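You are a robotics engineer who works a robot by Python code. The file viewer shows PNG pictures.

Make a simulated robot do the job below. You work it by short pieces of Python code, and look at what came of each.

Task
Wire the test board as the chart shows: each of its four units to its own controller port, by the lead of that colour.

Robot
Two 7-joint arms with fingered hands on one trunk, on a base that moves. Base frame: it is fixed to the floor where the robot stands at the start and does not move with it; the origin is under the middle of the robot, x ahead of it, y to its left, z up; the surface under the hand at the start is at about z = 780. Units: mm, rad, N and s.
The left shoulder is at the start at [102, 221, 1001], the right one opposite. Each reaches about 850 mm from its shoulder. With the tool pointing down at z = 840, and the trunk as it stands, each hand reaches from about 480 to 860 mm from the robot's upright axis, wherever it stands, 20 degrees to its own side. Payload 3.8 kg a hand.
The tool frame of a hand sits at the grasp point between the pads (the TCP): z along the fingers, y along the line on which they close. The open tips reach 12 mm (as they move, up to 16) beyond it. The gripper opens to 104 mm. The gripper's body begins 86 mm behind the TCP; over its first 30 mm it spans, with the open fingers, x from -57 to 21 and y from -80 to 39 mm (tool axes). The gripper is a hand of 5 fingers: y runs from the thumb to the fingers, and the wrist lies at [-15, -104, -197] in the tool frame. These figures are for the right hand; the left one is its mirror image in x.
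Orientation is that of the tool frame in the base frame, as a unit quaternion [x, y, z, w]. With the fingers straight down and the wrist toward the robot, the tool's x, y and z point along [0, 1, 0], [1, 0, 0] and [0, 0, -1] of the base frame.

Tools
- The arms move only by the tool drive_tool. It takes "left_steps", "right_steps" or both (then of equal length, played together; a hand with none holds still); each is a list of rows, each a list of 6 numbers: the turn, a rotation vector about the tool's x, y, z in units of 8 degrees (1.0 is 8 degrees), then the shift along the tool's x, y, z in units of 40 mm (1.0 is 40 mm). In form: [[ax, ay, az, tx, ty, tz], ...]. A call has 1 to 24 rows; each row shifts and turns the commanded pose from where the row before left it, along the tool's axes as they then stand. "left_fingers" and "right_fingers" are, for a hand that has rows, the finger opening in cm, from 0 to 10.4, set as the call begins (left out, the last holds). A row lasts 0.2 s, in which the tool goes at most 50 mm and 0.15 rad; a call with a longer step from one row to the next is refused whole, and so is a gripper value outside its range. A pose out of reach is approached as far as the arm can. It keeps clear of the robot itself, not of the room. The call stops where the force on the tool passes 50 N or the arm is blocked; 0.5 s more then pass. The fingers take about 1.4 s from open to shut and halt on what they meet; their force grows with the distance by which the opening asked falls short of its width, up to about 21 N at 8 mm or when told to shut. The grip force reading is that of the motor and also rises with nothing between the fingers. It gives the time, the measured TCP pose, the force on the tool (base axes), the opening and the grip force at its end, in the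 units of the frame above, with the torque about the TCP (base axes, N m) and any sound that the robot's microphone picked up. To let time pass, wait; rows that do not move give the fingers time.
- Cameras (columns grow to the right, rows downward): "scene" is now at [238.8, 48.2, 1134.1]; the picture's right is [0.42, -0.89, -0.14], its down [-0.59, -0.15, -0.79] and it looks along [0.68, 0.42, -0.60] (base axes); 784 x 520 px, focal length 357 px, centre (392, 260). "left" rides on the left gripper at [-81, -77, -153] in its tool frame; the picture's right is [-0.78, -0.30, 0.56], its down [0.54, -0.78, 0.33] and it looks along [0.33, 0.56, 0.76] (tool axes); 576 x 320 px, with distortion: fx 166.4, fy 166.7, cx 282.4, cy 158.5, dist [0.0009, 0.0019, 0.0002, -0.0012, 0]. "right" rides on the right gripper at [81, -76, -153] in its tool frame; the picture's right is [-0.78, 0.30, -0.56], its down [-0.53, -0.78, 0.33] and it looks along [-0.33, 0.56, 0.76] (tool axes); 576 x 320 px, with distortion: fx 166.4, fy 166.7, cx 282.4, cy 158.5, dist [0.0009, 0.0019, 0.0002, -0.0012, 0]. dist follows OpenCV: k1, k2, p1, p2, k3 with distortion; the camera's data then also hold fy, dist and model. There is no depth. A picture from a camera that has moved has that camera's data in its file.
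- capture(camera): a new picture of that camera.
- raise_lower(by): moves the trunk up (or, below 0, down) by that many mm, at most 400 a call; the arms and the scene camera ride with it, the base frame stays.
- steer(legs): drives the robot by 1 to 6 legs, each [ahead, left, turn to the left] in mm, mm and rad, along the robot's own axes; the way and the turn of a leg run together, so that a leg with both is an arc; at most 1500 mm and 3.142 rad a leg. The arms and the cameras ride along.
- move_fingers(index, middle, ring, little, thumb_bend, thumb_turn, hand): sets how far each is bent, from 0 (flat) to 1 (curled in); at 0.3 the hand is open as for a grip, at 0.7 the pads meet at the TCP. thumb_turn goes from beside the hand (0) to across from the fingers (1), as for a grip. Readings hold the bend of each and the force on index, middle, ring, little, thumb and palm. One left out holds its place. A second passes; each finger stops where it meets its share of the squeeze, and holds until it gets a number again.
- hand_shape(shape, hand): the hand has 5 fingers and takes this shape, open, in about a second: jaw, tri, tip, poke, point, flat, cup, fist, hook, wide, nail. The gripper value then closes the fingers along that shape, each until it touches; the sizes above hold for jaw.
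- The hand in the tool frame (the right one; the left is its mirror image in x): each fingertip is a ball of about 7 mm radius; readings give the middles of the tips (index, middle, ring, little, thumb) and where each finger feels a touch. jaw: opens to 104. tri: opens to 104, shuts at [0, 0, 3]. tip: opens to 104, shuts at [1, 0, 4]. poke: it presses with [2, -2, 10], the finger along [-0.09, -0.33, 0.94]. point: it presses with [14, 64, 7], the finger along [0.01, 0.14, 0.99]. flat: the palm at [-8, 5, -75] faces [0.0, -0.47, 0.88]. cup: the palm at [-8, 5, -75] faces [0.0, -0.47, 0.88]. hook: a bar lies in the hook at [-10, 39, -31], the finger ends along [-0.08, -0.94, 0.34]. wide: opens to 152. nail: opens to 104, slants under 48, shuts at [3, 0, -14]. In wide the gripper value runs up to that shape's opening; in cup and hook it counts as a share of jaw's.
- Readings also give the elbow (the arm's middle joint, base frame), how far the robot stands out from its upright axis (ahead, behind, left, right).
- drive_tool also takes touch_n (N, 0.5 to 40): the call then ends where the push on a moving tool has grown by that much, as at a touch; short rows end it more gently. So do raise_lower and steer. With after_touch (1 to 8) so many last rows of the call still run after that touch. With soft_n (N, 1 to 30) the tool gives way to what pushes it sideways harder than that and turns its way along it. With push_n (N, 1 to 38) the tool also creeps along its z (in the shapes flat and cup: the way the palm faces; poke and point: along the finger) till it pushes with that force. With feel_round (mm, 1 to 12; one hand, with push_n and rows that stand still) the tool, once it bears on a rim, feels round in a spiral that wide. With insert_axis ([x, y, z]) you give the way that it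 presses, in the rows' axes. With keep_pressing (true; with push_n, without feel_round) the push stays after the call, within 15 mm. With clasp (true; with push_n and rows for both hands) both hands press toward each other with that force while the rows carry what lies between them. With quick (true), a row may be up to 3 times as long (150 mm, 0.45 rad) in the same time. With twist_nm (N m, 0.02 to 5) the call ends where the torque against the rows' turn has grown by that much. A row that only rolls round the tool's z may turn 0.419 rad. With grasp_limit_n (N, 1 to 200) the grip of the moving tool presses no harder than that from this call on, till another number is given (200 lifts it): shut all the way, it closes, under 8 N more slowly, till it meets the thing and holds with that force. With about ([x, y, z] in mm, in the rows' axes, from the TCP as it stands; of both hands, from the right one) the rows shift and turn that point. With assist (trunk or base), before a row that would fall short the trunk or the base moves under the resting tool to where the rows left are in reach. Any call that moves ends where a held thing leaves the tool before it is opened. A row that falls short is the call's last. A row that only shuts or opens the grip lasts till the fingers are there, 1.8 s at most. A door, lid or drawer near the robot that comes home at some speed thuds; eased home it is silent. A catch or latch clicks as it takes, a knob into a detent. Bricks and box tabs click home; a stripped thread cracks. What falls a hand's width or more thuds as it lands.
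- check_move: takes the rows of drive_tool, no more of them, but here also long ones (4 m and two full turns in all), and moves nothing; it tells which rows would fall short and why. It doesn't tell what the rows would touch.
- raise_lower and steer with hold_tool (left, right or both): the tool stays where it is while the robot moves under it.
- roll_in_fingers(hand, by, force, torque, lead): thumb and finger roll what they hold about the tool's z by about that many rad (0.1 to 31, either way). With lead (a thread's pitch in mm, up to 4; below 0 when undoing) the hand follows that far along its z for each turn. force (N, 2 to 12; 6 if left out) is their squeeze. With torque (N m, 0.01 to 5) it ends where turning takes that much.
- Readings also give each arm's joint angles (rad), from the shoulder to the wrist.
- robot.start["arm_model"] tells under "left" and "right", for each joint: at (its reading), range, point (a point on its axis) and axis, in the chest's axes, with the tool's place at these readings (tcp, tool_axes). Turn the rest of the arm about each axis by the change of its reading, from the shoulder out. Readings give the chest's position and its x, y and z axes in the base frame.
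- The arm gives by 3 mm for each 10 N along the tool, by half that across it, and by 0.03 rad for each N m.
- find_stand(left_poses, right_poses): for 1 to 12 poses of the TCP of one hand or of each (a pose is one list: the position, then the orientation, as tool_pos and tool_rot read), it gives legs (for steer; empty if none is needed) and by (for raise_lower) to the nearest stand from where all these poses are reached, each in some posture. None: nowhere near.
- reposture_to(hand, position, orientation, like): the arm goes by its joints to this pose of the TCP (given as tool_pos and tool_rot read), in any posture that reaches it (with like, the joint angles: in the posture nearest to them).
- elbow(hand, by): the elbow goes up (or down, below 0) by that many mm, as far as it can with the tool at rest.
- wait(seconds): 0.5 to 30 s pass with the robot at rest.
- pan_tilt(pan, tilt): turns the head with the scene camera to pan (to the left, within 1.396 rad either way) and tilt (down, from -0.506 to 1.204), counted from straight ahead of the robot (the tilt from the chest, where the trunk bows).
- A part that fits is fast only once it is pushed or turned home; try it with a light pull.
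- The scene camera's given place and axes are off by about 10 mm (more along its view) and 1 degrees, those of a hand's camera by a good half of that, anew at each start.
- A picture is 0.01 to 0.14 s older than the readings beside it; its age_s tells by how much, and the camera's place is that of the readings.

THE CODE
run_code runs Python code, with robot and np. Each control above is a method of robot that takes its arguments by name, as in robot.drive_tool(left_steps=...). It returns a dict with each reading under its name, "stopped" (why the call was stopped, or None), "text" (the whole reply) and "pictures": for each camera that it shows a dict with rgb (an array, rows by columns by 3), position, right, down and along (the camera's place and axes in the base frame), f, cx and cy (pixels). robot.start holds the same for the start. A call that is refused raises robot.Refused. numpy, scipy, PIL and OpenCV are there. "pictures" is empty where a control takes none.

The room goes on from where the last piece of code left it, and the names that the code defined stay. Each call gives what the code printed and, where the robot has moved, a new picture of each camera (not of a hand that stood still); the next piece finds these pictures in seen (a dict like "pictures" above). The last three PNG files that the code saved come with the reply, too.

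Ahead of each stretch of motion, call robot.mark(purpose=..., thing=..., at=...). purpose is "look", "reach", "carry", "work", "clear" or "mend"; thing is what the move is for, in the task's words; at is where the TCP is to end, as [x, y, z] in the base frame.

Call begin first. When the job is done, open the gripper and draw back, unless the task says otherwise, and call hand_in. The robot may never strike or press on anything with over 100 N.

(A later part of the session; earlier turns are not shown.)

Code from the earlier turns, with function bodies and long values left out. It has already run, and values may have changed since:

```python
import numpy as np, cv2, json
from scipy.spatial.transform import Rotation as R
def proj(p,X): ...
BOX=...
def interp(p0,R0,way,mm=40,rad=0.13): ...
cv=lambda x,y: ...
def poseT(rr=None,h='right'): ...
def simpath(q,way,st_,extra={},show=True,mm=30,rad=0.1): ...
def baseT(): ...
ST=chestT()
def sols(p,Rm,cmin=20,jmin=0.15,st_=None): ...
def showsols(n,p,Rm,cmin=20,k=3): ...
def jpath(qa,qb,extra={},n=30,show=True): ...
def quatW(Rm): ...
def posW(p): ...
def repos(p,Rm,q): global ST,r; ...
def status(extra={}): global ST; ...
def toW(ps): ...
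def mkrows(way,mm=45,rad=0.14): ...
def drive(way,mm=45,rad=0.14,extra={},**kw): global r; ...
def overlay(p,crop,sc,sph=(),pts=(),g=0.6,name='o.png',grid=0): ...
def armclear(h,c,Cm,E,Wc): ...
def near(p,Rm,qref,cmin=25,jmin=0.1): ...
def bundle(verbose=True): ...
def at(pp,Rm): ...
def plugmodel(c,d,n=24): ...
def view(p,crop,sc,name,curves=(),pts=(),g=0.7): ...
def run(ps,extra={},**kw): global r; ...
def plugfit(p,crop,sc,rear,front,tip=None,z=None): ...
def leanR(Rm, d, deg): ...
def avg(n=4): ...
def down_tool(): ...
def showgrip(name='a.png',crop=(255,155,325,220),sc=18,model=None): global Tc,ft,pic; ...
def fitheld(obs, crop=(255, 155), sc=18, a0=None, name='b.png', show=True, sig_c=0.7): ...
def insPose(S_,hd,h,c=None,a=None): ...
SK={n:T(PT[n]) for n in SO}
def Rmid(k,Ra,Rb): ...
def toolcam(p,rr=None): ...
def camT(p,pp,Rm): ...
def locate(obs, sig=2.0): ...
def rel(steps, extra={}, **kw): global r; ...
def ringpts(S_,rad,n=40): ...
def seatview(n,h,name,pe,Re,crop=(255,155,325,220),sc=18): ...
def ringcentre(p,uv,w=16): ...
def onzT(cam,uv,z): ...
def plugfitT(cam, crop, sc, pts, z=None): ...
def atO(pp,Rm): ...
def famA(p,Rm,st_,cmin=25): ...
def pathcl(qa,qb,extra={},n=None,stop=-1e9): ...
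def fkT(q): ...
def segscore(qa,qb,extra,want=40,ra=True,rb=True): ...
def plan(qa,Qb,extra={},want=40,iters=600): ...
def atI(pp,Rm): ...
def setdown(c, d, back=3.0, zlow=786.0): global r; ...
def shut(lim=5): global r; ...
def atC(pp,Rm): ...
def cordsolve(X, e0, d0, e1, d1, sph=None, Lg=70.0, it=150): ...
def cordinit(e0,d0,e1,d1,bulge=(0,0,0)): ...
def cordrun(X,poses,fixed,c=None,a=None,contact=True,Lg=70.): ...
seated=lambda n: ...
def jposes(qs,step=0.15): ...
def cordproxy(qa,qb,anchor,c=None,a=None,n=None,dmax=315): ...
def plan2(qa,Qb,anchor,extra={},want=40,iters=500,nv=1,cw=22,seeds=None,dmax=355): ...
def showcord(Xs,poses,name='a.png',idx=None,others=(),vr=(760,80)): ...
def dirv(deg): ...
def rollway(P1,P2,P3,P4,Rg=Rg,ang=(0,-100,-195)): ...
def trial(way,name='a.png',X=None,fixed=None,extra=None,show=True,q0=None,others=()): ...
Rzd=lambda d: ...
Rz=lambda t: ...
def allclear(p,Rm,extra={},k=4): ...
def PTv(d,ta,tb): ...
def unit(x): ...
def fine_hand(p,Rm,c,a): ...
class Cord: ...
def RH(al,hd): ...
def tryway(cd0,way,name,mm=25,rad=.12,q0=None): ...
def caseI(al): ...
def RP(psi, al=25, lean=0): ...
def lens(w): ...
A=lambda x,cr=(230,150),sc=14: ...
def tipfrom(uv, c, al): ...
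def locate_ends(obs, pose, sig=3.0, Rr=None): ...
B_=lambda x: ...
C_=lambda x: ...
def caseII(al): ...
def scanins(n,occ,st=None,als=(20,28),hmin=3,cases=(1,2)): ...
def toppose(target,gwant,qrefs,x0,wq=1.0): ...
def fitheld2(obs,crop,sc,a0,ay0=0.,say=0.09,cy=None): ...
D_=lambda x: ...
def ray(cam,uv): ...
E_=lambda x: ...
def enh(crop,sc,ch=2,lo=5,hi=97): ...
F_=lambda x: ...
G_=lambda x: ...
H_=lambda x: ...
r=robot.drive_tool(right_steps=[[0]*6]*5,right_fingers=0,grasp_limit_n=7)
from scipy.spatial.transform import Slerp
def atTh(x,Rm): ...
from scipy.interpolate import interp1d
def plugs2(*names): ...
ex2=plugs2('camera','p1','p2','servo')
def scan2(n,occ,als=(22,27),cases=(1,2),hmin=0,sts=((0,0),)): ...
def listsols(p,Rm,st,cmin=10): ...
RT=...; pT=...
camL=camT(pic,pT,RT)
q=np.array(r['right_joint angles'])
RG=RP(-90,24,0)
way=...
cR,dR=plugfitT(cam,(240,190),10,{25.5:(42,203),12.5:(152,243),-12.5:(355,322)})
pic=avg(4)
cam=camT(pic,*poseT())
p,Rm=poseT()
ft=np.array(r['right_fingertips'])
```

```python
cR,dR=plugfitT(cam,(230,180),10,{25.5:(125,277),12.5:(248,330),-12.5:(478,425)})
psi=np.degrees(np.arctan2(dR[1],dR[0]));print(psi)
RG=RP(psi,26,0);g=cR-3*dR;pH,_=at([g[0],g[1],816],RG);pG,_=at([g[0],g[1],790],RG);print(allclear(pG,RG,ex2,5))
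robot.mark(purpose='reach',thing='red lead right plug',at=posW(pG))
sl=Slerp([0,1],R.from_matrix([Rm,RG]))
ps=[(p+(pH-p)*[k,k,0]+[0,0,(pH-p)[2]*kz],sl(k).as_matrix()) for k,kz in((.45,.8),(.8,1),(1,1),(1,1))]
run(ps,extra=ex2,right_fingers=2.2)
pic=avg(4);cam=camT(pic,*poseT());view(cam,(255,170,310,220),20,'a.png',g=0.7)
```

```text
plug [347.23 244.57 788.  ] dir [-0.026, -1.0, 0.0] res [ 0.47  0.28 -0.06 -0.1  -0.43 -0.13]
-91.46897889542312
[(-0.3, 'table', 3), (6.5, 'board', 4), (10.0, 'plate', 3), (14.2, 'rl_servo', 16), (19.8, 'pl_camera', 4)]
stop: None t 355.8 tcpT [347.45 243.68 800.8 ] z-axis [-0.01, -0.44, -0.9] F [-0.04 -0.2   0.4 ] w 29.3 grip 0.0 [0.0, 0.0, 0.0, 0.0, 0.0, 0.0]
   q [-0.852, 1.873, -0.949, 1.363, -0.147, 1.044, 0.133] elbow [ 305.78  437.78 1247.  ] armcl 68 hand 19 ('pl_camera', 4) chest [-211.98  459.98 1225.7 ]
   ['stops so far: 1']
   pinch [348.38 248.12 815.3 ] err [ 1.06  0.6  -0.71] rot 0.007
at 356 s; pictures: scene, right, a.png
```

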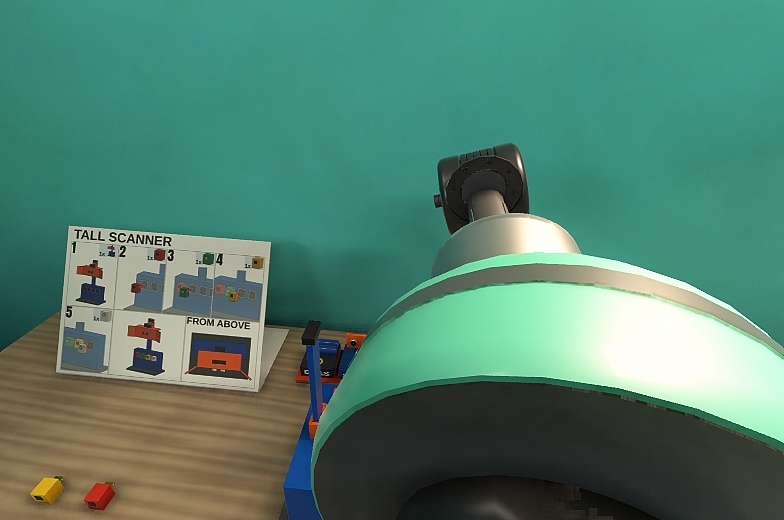

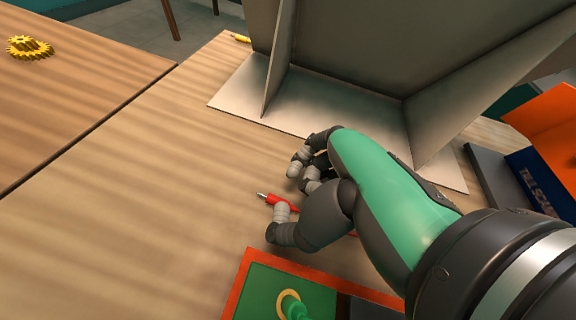

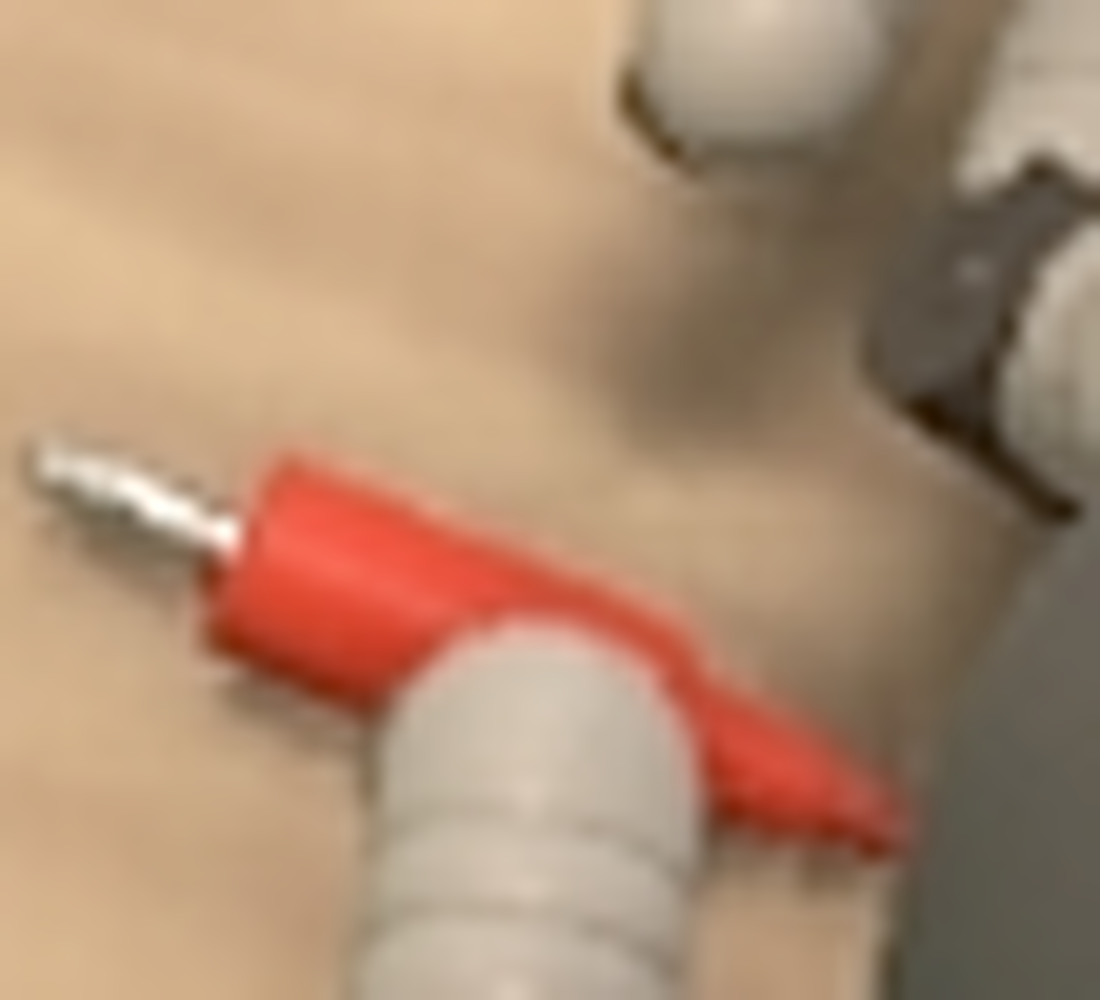

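```python
rc=robot.capture(camera='right');print([k for k in rc if k.startswith('right')][:20])
if 'right_fingertips' in rc: r=rc
print(r['right_fingertips'],r['right_gripper_width'])
cam=camT(pic,*poseT())
c,d=plugfitT(cam,(255,170),20,{25.5:(32,455),12.5:(243,543),-12.5:(655,710)})
setdown(c,d)
p,Rm=poseT();ft=np.array(r['right_fingertips']);print('tips',p+Rm@ft[0],p+Rm@ft[4])
pic=avg(4);cam=camT(pic,*poseT());view(cam,(250,160,330,250),12,'a.png',g=0.6)
```

```text
[]
[[3.5, 17.9, -13.9], [-8.6, -3.6, -48.2], [-24.9, -7.0, -56.1], [-35.3, -8.3, -62.8], [2.9, -23.8, -15.4]] 29.3
plug [355.16 244.07 788.  ] dir [-0.045, -0.999, 0.0] res [-0.05  0.01  0.03 -0.04  0.02  0.03]
shift [ 4.78 -0.06 -0.  ] 18.871345678641774
stop: stopped in row 14 (right hand): the force on the tool changed by as much as was asked; the commanded pose now lies on the row's line, as far along as the tool got t 359.3 tcpT [352.29 243.96 773.9 ] z-axis [-0.01, -0.44, -0.9] F [-0.55 -0.2   1.3 ] w 22.4 grip 0.1 [0.1, 0.0, 0.0, 0.0, 0.4, 0.1]
   q [-0.887, 1.754, -0.812, 1.251, -0.283, 1.075, 0.222] elbow [ 303.31  417.17 1226.1 ] armcl 43 hand -2 ('table', 3) chest [-212.    459.88 1225.6 ]
   ['stops so far: 1', "stopped in row 14 (right hand): the force on the tool changed by as much as was asked; the commanded pose now lies on the row's line, as far along as the tool got"]
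   moved [  4.84   0.28 -26.9 ] tip z 789.2 touch None
tips [334.5  247.21 787.99] [371.42 248.01 788.25]
at 359 s; pictures: scene, right, a.png
```

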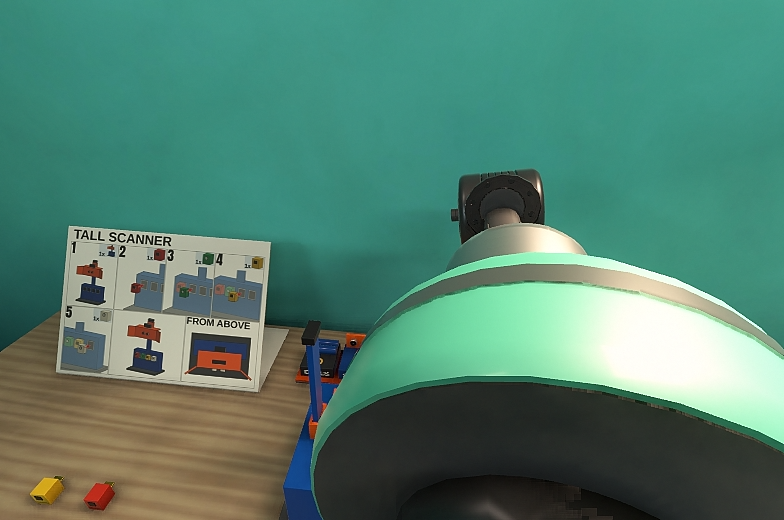

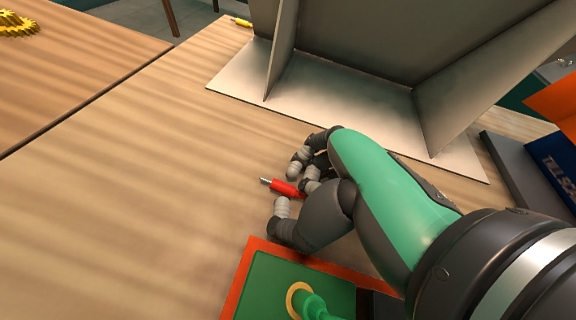

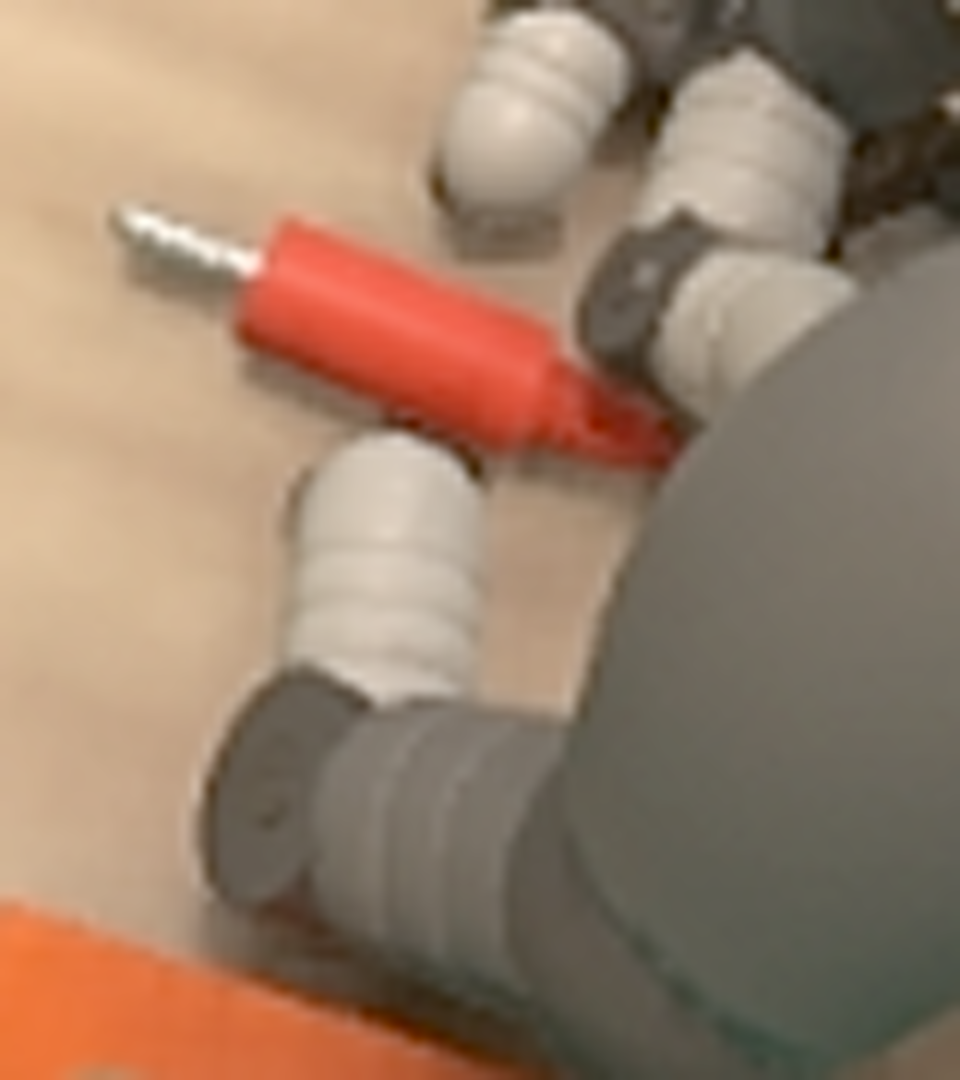

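```python
shut()
print(r['right_touch'])
if r['right_gripper_width']>4:
    robot.mark(purpose='carry',thing='red lead plug to port 3',at=posW(insPose(SK['p3'],-146,0)[0]))
    rel([(0,0,7)]*4,extra=ex2)
showgrip('a.png')
```

```text
stop: None t 362.2 tcpT [352.06 243.8  773.6 ] z-axis [-0.01, -0.44, -0.9] F [ 0.36 -0.78  4.8 ] w 6.8 grip 5.0 [6.0, 0.1, 0.0, 0.0, 6.8, 0.1]
   q [-0.888, 1.749, -0.806, 1.248, -0.29, 1.077, 0.225] elbow [ 304.13  418.24 1223.2 ] armcl 42 hand -3 ('table', 3) chest [-212.39  459.95 1225.7 ]
   ['stops so far: 1']
[[2.9, 5.5, -12.0], None, None, None, [1.2, -8.8, -13.4]]
stop: None t 363.6 tcpT [352.74 244.18 801.5 ] z-axis [-0.01, -0.44, -0.9] F [-0.14 -0.18 -0.3 ] w 6.5 grip 5.1 [4.3, 0.1, 0.0, 0.1, 4.4, 0.0]
   q [-0.85, 1.85, -0.932, 1.326, -0.175, 1.065, 0.15] elbow [ 306.76  431.27 1248.9 ] armcl 67 hand 12 ('pl_camera', 4) chest [-211.16  456.86 1229.8 ]
   ['stops so far: 1']
   moved [ 0.68  0.38 27.9 ] tip z 816.8 touch [[3.1, 4.1, -13.0], None, None, None, [2.8, -7.0, -14.6]]
tips [  4.4   9.6 -13.3] [  2.5 -13.2 -15.3] dist 23.0 {'right_touch': [[3.1, 4.1, -13.0], None, None, None, [2.8, -7.0, -14.6]]}
at 364 s; pictures: scene, right, a.png
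```

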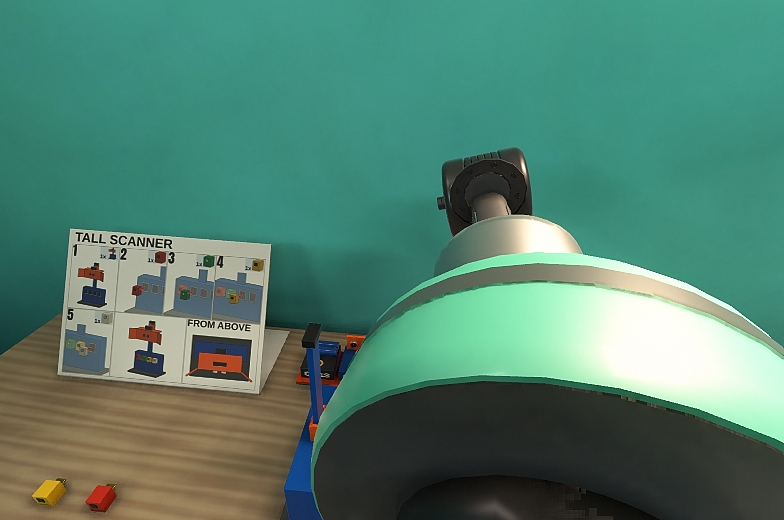

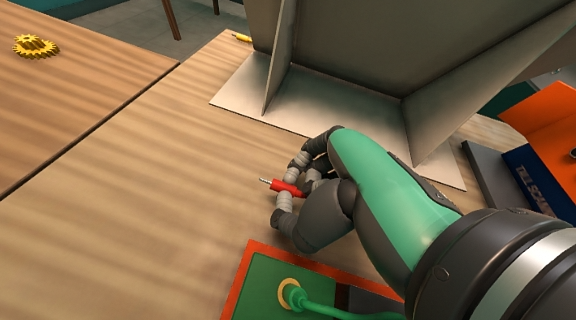

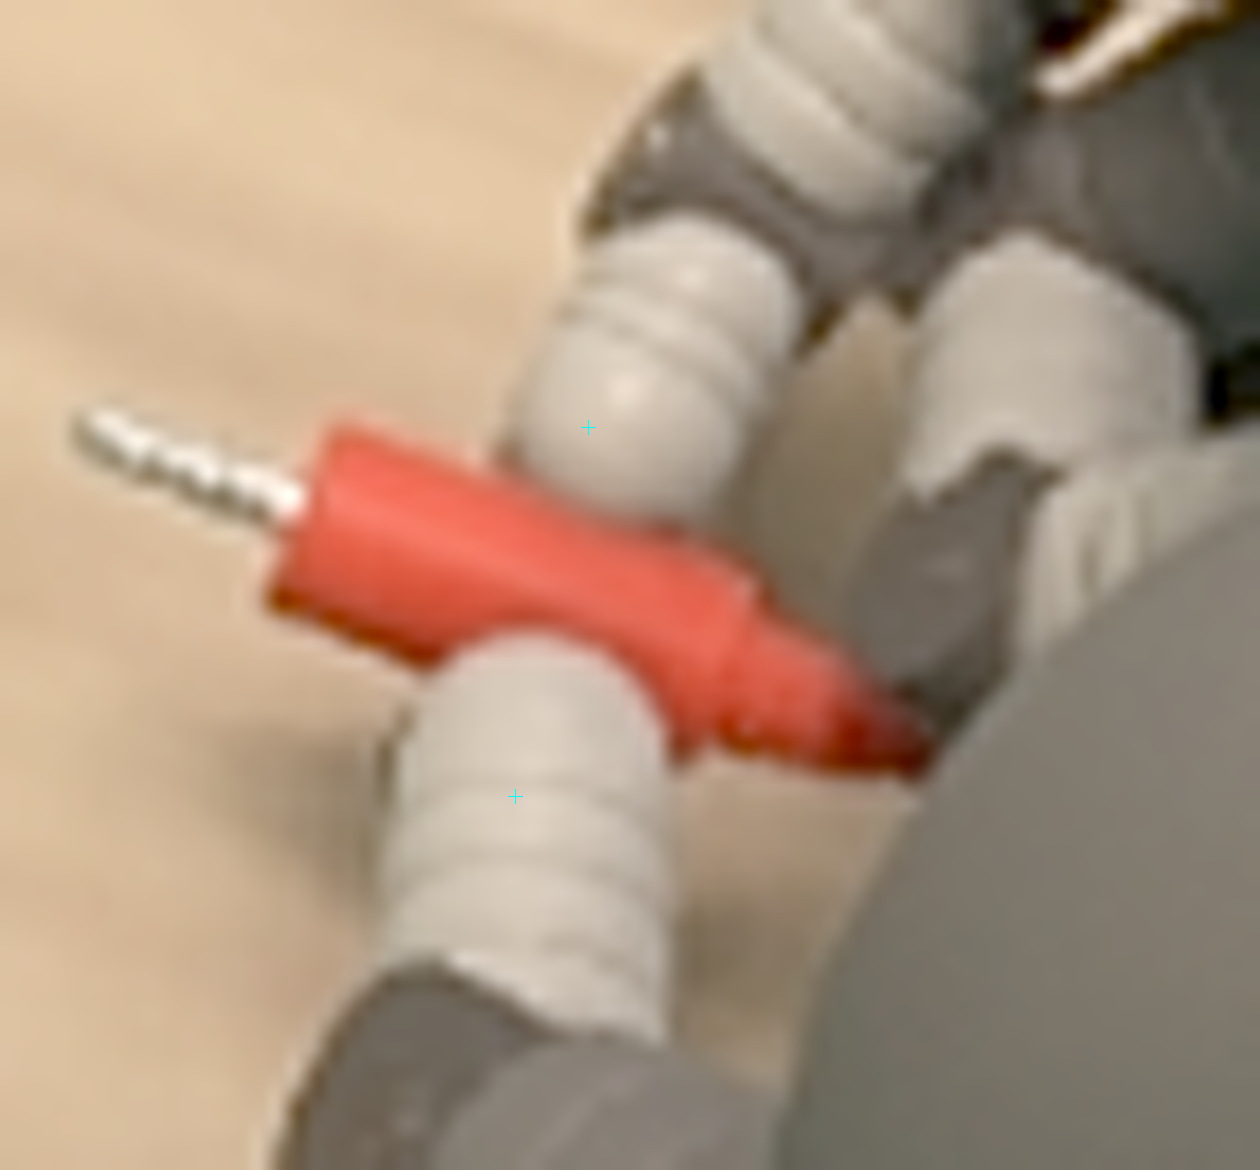

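```python
c_,a_=fitheld2({25.5:(80,418),12.5:(303,512),-12.5:(725,672)},(255,155),18,[0.9,0,0.43],say=0.05)
hc,ha=np.array([5.2,-1.7,-12.4]),unit(np.array([0.905,0,0.425]))
q=np.array(r['right_joint angles']);p,Rm=poseT()
WP=[((352,256,850),-93,26),((353,300,905),-108,24),((365,370,975),-138,10),((405,425,1005),-162,-20),((448,462,985),-160,-52),((446,464,935),-149,-64)]
way=[atC(x,RP(ps_,al_,0)) for x,ps_,al_ in WP]
q2=simpath(q,way+[insPose(SK['p3'],-147,32),insPose(SK['p3'],-147,-9)],ST,ex2)
print(len(interp(p,Rm,way,40,0.14)))
run(interp(p,Rm,way,40,0.14),extra=ex2,right_fingers=0,grasp_limit_n=9)
showgrip('b.png')
cam=camT(pic,*poseT());view(cam,(0,0,576,320),2,'a.png',g=0.7)
```

```text
centre [  5.65  -1.81 -13.1 ] axis [0.92, -0.009, 0.391] alpha 23.0 tip [29.12 -2.02 -3.13] cost 2.8
   -> [350.26 255.33 836.58] q [-0.8, 1.98, -1.05, 1.43, -0.06, 1.08, 0.1] elbow [ 302.31  456.36 1276.18] arm 84 (end 92) hand 17 ('rl_camera', 4) err 0.0
   -> [351.29 300.25 891.56] q [-0.68, 2.1, -1.2, 1.46, 0.17, 1.27, 0.15] elbow [ 292.91  471.8  1311.61] arm 72 (end 72) hand 34 ('rl_camera', 3) err 0.0
   -> [366.07 373.25 961.89] q [-0.44, 2.27, -1.49, 1.58, 0.61, 1.44, 0.25] elbow [ 267.84  466.86 1371.39] arm 68 (end 80) hand 66 ('rl_camera', 3) err 0.0
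   -> [413.16 429.44 995.13] q [-0.14, 2.48, -1.65, 1.92, 1.11, 1.16, 0.03] elbow [ 219.66  437.16 1435.79] arm 89 (end 157) hand 89 ('wall', 20) err 0.0
   -> [459.61 468.03 981.46] q [0.19, 2.37, -1.73, 2.01, 1.47, 1.04, -0.73] elbow [ 225.52  363.18 1413.17] arm 119 (end 119) hand 81 ('chart', 17) err 0.0
   -> [456.63 472.37 934.24] q [0.31, 2.1, -1.88, 1.82, 1.43, 1.26, -1.02] elbow [ 263.64  344.72 1343.86] arm 107 (end 109) hand 69 ('rl_p2', 0) err 0.0
   -> [441.66 468.09 877.52] q [0.34, 1.9, -1.97, 1.71, 1.47, 1.34, -1.12] elbow [ 283.39  348.36 1290.63] arm 95 (end 95) hand 20 ('rl_p2', 0) err 0.0
   -> [441.66 468.09 836.52] q [0.36, 1.76, -2.02, 1.59, 1.53, 1.38, -1.14] elbow [ 292.44  356.4  1249.85] arm 80 (end 80) hand 9 ('pl_p2', 0) err 0.0
20
stop: None t 368.1 tcpT [456.78 472.02 932.8 ] z-axis [0.77, 0.46, -0.44] F [ 0.55  0.2  -0.8 ] w 4.5 grip 8.7 [6.9, 0.0, 0.0, 0.0, 7.1, 0.1]
   q [0.328, 2.115, -1.892, 1.831, 1.419, 1.258, -1.011] elbow [ 257.45  345.7  1340.8 ] armcl 108 hand 66 ('rl_p2', 0) chest [-211.48  459.37 1223.2 ]
   ['stops so far: 1']
   pinch [444.73 463.95 937.33] err [ 0.15 -0.35 -1.44] rot 0.006
tips [  3.8   7.2 -13.4] [  2.5 -13.2 -15.3] dist 20.5 {'right_touch': [[3.9, 2.7, -11.7], None, None, None, [3.7, -7.8, -12.9]]}
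at 368 s; pictures: scene, right, b.png, a.png
```

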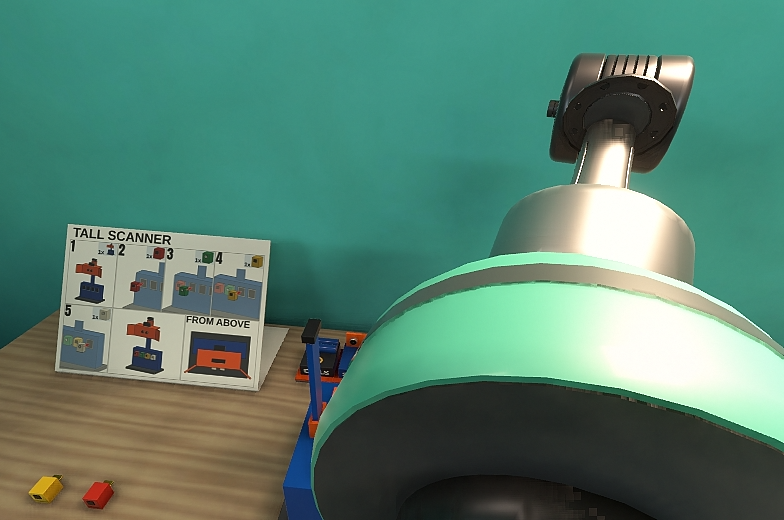

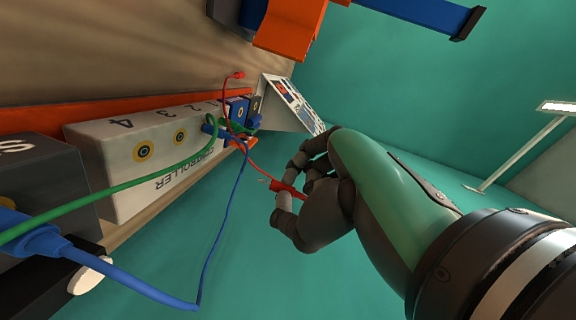

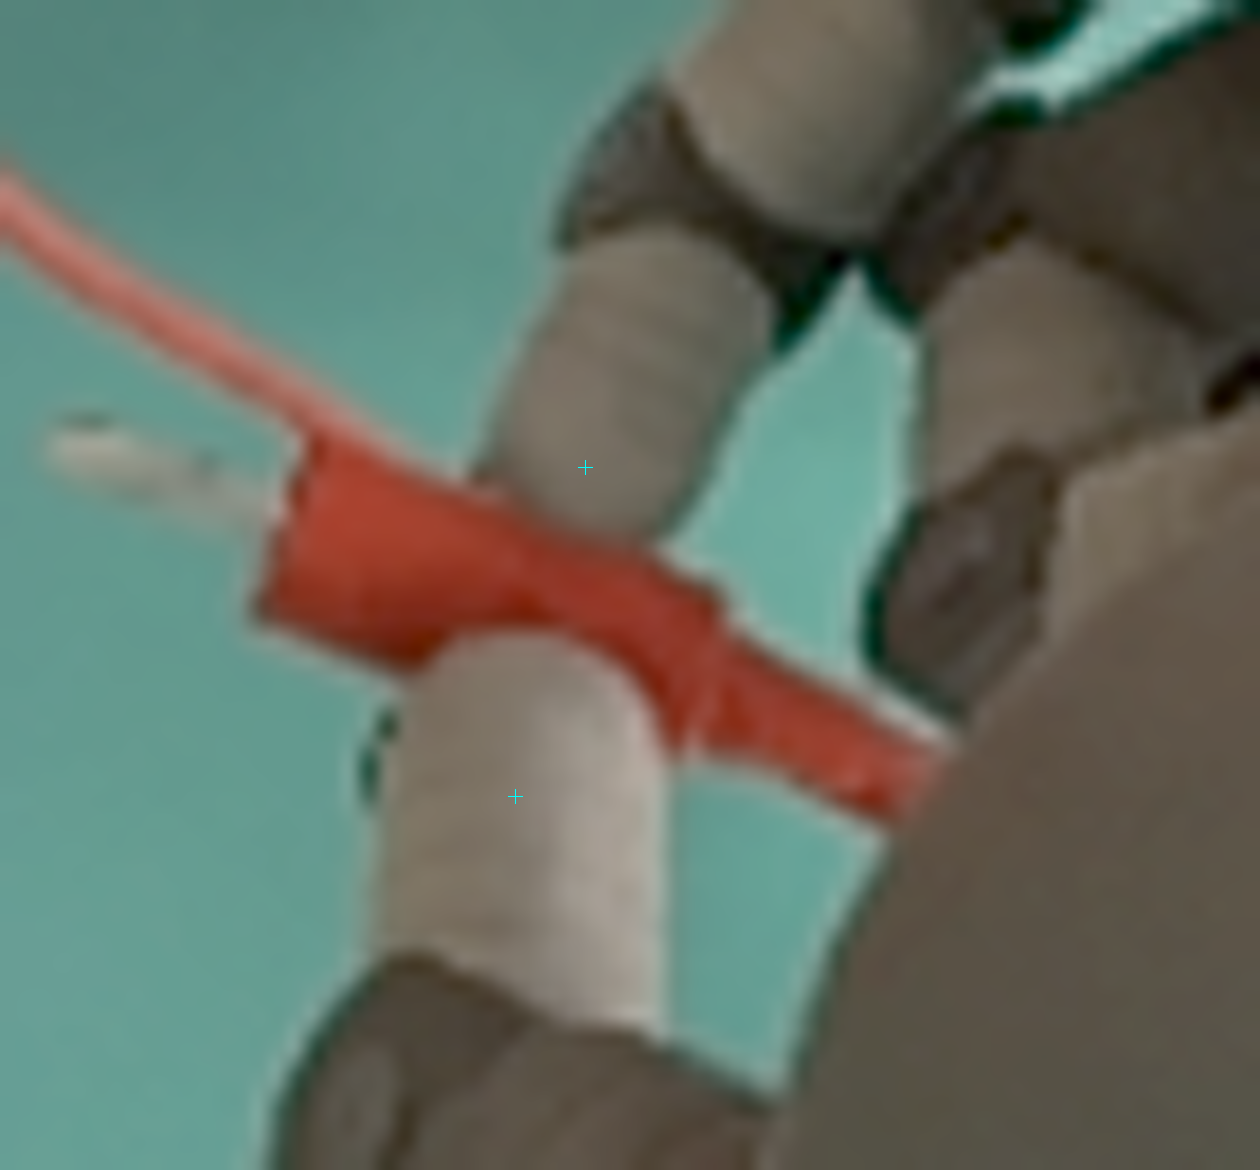

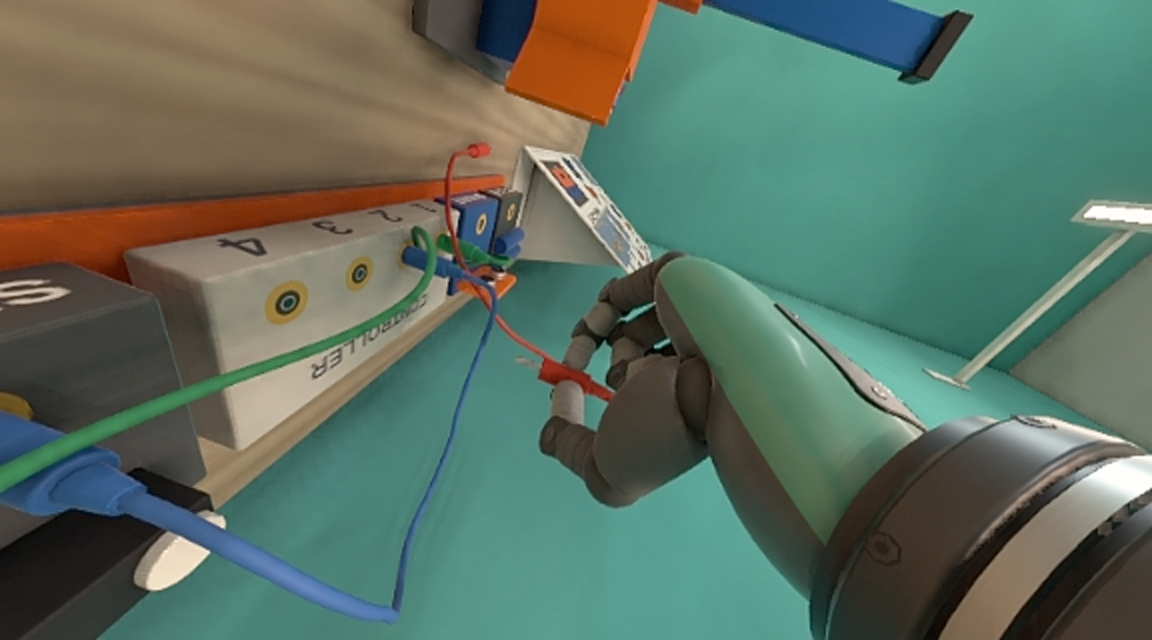

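```python
def tri(camA,ptsA,camB,curveB,smin=40,smax=350):
    cb=interp1d(np.arange(len(curveB)),np.array(curveB,float),axis=0,kind='cubic')(np.linspace(0,len(curveB)-1,400));out=[]
    for uv in ptsA:
        o,dd=ray(camA,*uv);s=np.linspace(smin,smax,500);X=o+s[:,None]*dd/np.linalg.norm(dd)
        P=proj(camB,X).T;D=np.linalg.norm(P[:,None]-cb[None],axis=2).min(1);i=D.argmin();print(np.round(uv),X[i].round(0),D[i].round(2));out.append(X[i])
    return np.array(out)
pT,RT=locate({'p4':A((287,302),(0,0),2),'p3':A((360,273),(0,0),2),'sonar':A((482,224),(0,0),2)},sig=3)
camM=camT(pic,pT,RT)
cur=np.array([(552,183),(570,200),(574,232),(560,262),(535,288),(510,315),(492,345),(483,380),(485,430),(483,475),(470,515)])/2
G=tri(camM,np.array([(420,233),(431,258),(422,290),(390,315),(340,337),(280,360),(200,390),(100,432),(30,463)])/2,camL,cur)
view(camM,(190,60,270,170),10,'a.png',g=0.6)
c_,a_=fitheld2({25.5:(50,438),12.5:(285,528),-12.5:(697,672)},(255,155),18,[0.9,0,0.43],say=0.05)
```

```text
shift [ 0.94 -1.06 -1.64 -0.97 -0.27  0.39] res [ 0.01  0.02 -0.   -0.   -0.06 -0.03]
[210. 116.] [409. 480. 836.] 0.04
[216. 129.] [439. 521. 822.] 0.04
[211. 145.] [418. 443. 861.] 0.15
[195. 158.] [423. 425. 860.] 0.06
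[170. 168.] [427. 408. 853.] 0.15
[140. 180.] [430. 394. 846.] 0.21
[100. 195.] [431. 376. 841.] 0.14
[ 50. 216.] [429. 359. 841.] 0.19
[ 15. 232.] [427. 350. 842.] 0.21
centre [  6.21  -2.43 -11.82] axis [0.926, -0.043, 0.375] alpha 22.0 tip [29.83 -3.52 -2.26] cost 4.0
at 368 s; pictures: a.png
```

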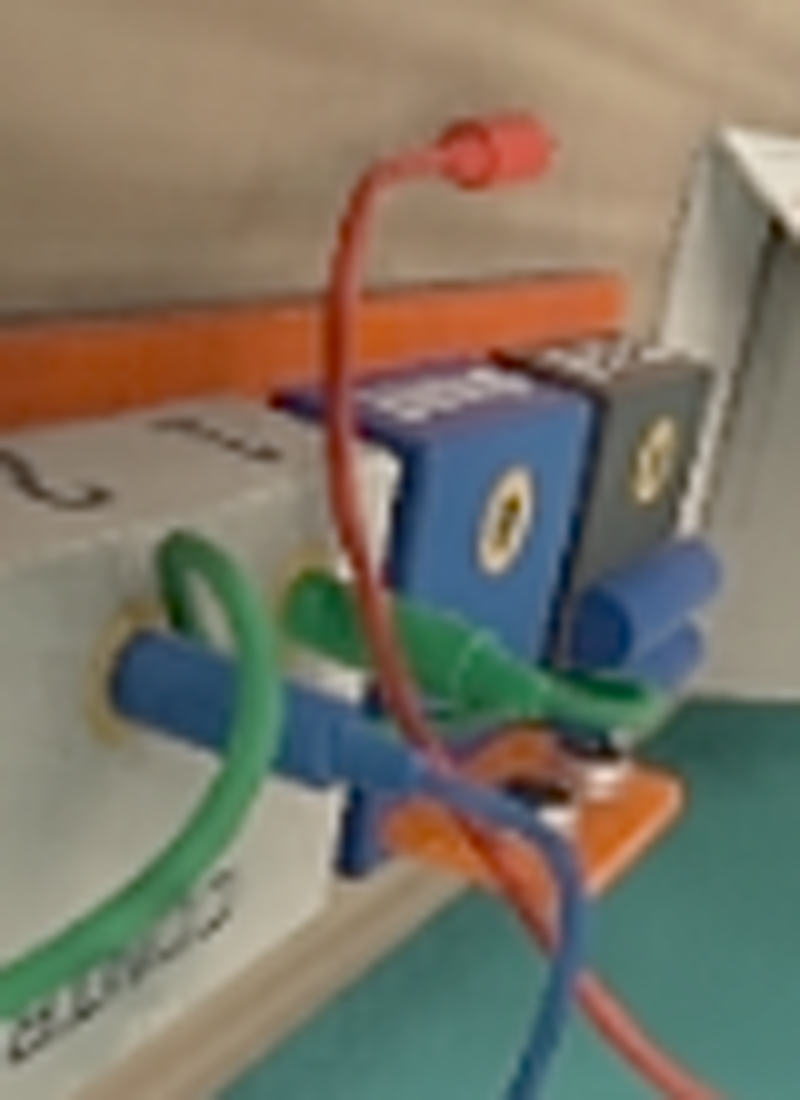

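```python
hc,ha=np.array([6.2,-2.2,-11.3]),unit(np.array([0.92,-0.02,0.39]))
p,Rm=poseT();off=pT-p;print(off)
way=[insPose(SK['p3']-off+[3,1,0],-147,55),insPose(SK['p3']-off,-147,24)]
run(interp(p,Rm,way,16,0.1),extra=ex2)
showgrip('b.png',(225,135,315,215),12)
cam=camT(pic,*poseT());view(cam,(0,0,576,320),2,'a.png',g=0.7);view(cam,(185,140,275,200),12,'c.png',g=0.6)
```

```text
[ 0.94 -1.06 -1.64]
stop: None t 369.5 tcpT [440.6  467.93 873.6 ] z-axis [0.77, 0.5, -0.39] F [-0.04 -0.2  -0.3 ] w 4.5 grip 9.7 [6.9, 0.0, 0.0, 0.0, 7.2, 0.1]
   q [0.384, 1.887, -2.018, 1.7, 1.482, 1.388, -1.14] elbow [ 282.27  346.59 1278.9 ] armcl 89 hand 18 ('rl_p2', 0) chest [-211.78  459.43 1223.2 ]
   ['stops so far: 1']
   pinch [428.66 459.31 877.34] err [ 0.58 -1.2   0.53] rot 0.005
tips [  3.8   7.2 -13.4] [  2.5 -13.2 -15.3] dist 20.5 {'right_touch': [[3.9, 2.6, -11.6], None, None, None, [3.6, -7.3, -12.8]]}
at 369 s; pictures: scene, right, b.png, a.png, c.png
```

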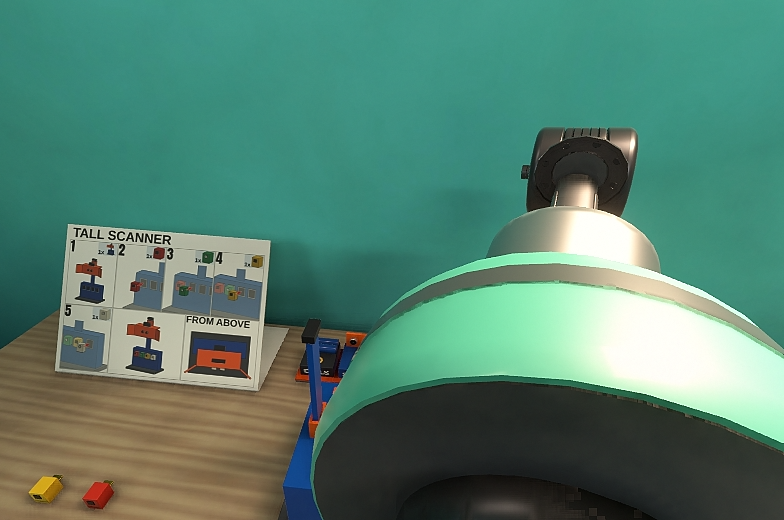

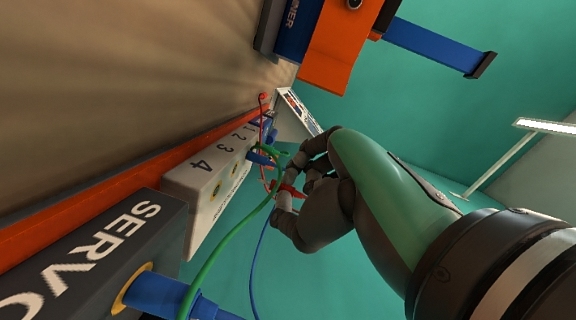

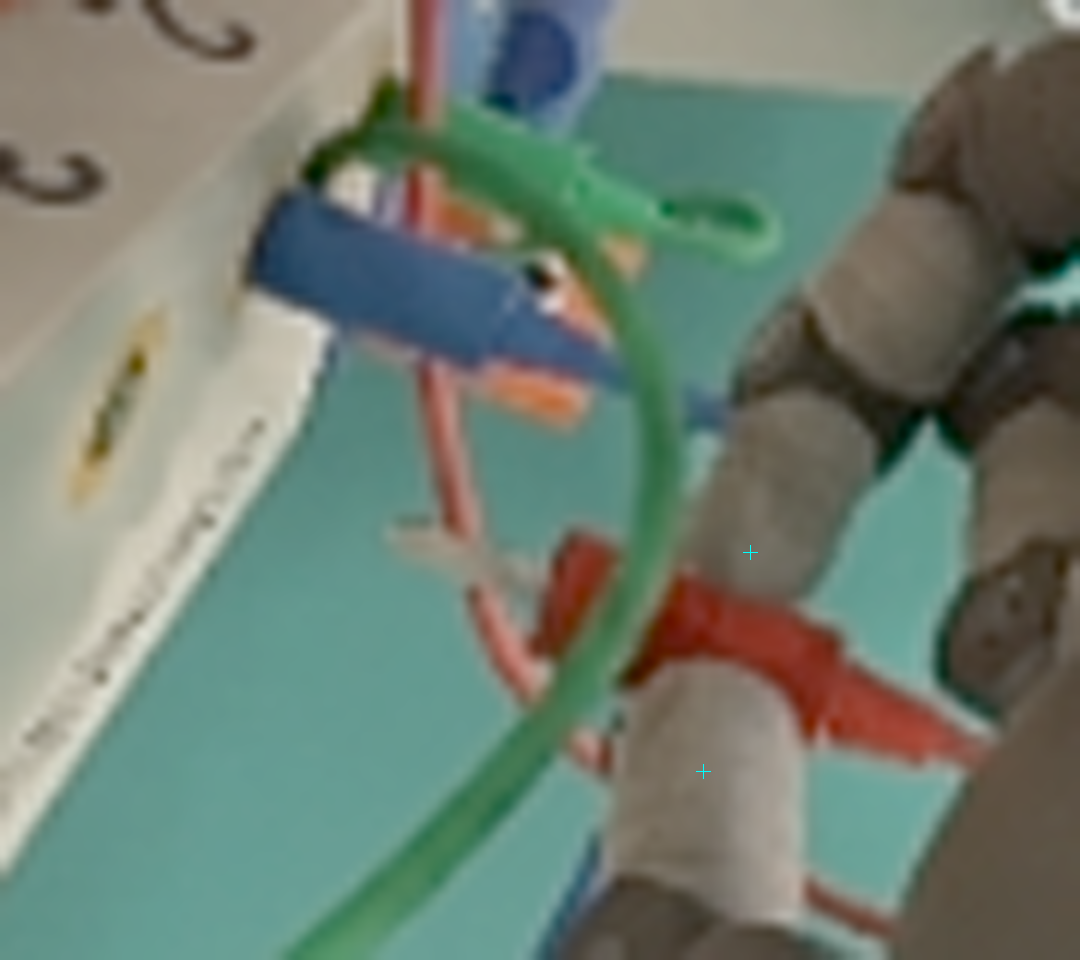

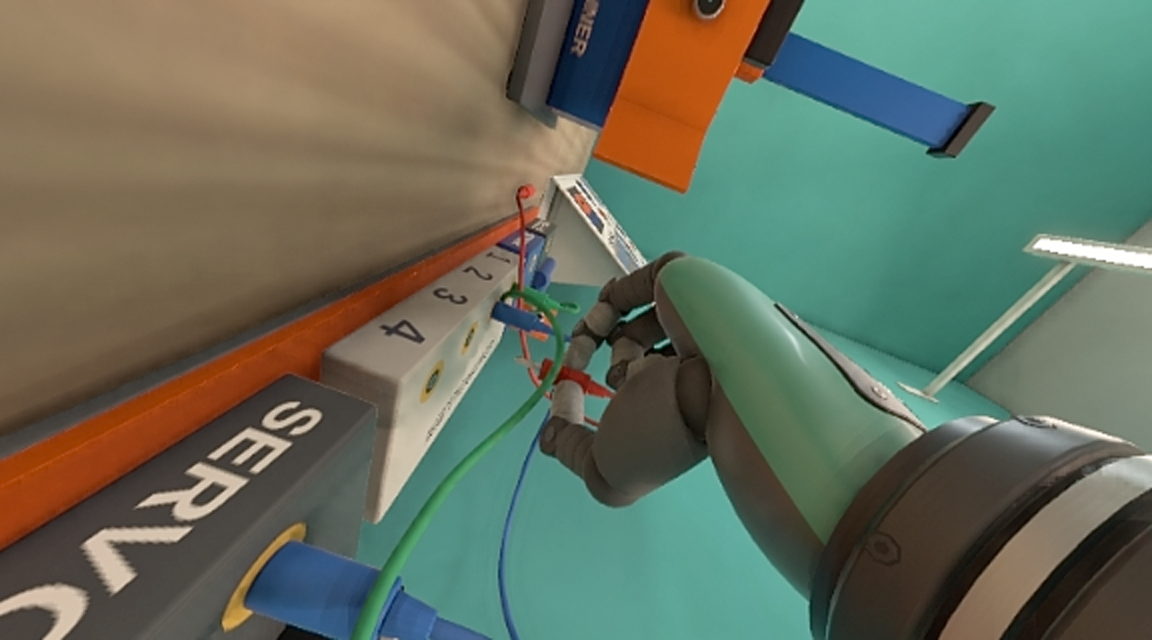

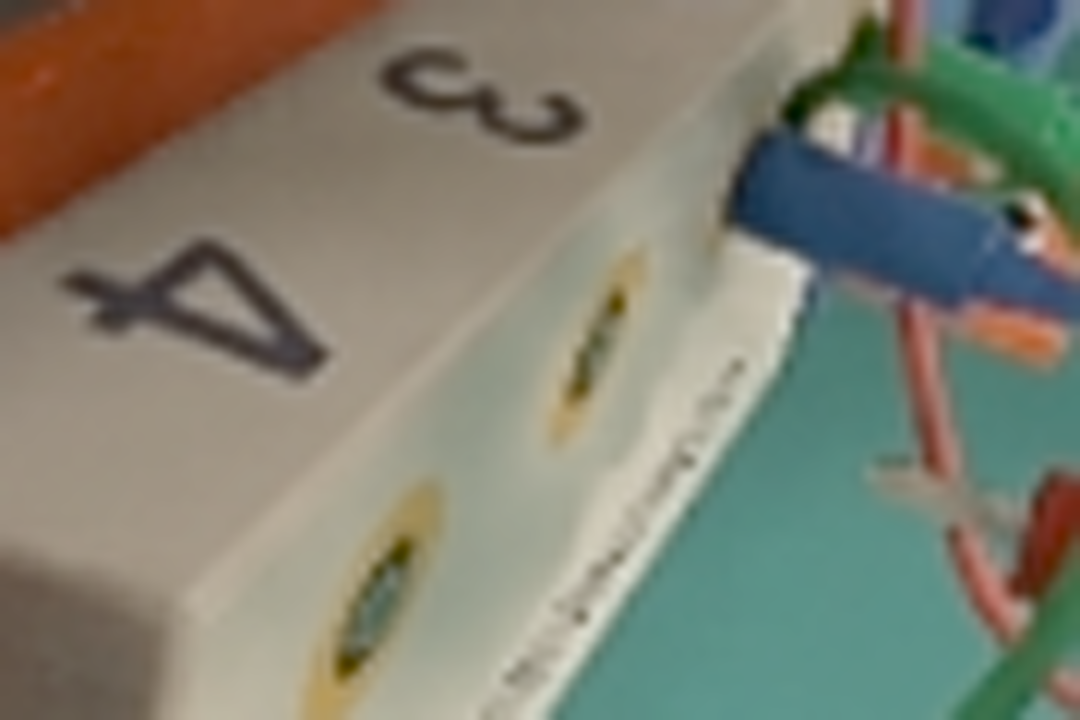

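```python
pT,RT=locate({'p3':A((597,347),(185,140),12),'p4':A((374,608),(185,140),12),'servo':A((266,575),(0,0),2)},sig=3)
los=unit((SK['p3']-cam['position'])*[1,1,0]);perp=np.array([-los[1],los[0],0])
tipuv=A((868,468),(185,140),12)
t=tipfrom(tipuv,np.array([6.2,-2.2,-11.8]),22.5);e=pT+RT@t-SK['p3'];print(t,e,e@los,e@perp)
e2=e+2.0*los
rel([(-e2[0]/2,-e2[1]/2,-7),(-e2[0]/2,-e2[1]/2,-7),(0,0,5+14-e[2])],extra=ex2)
showgrip('b.png',(235,150,315,215),14)
cam=camT(pic,*poseT());view(cam,(215,155,275,200),18,'a.png',g=0.6)
```

```text
shift [ 0.68 -1.12 -0.66 -1.26 -0.09  0.45] res [-0.03  0.01 -0.06 -0.07  0.04  0.04]
[30.69 -3.05 -1.34] [ 0.22 -1.92 25.12] -1.4669216803499012 -1.2535783152095996
stop: None t 370.4 tcpT [438.23 468.29 852.8 ] z-axis [0.77, 0.5, -0.39] F [ 0.02 -0.41  0.7 ] w 4.5 grip 8.8 [6.9, 0.1, 0.0, 0.0, 7.2, 0.0]
   q [0.387, 1.815, -2.039, 1.653, 1.513, 1.405, -1.157] elbow [ 287.51  355.76 1261.  ] armcl 84 hand 14 ('pl_p2', 0) chest [-211.78  459.43 1223.2 ]
   ['stops so far: 1']
   moved [ -2.38   0.36 -20.8 ] tip z 825.5 touch [[3.3, 2.6, -11.7], None, None, None, [3.2, -7.6, -13.3]]
tips [  3.8   7.2 -13.4] [  2.5 -13.2 -15.3] dist 20.5 {'right_touch': [[3.3, 2.6, -11.7], None, None, None, [3.2, -7.6, -13.3]]}
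at 371 s; pictures: scene, right, b.png, a.png
```

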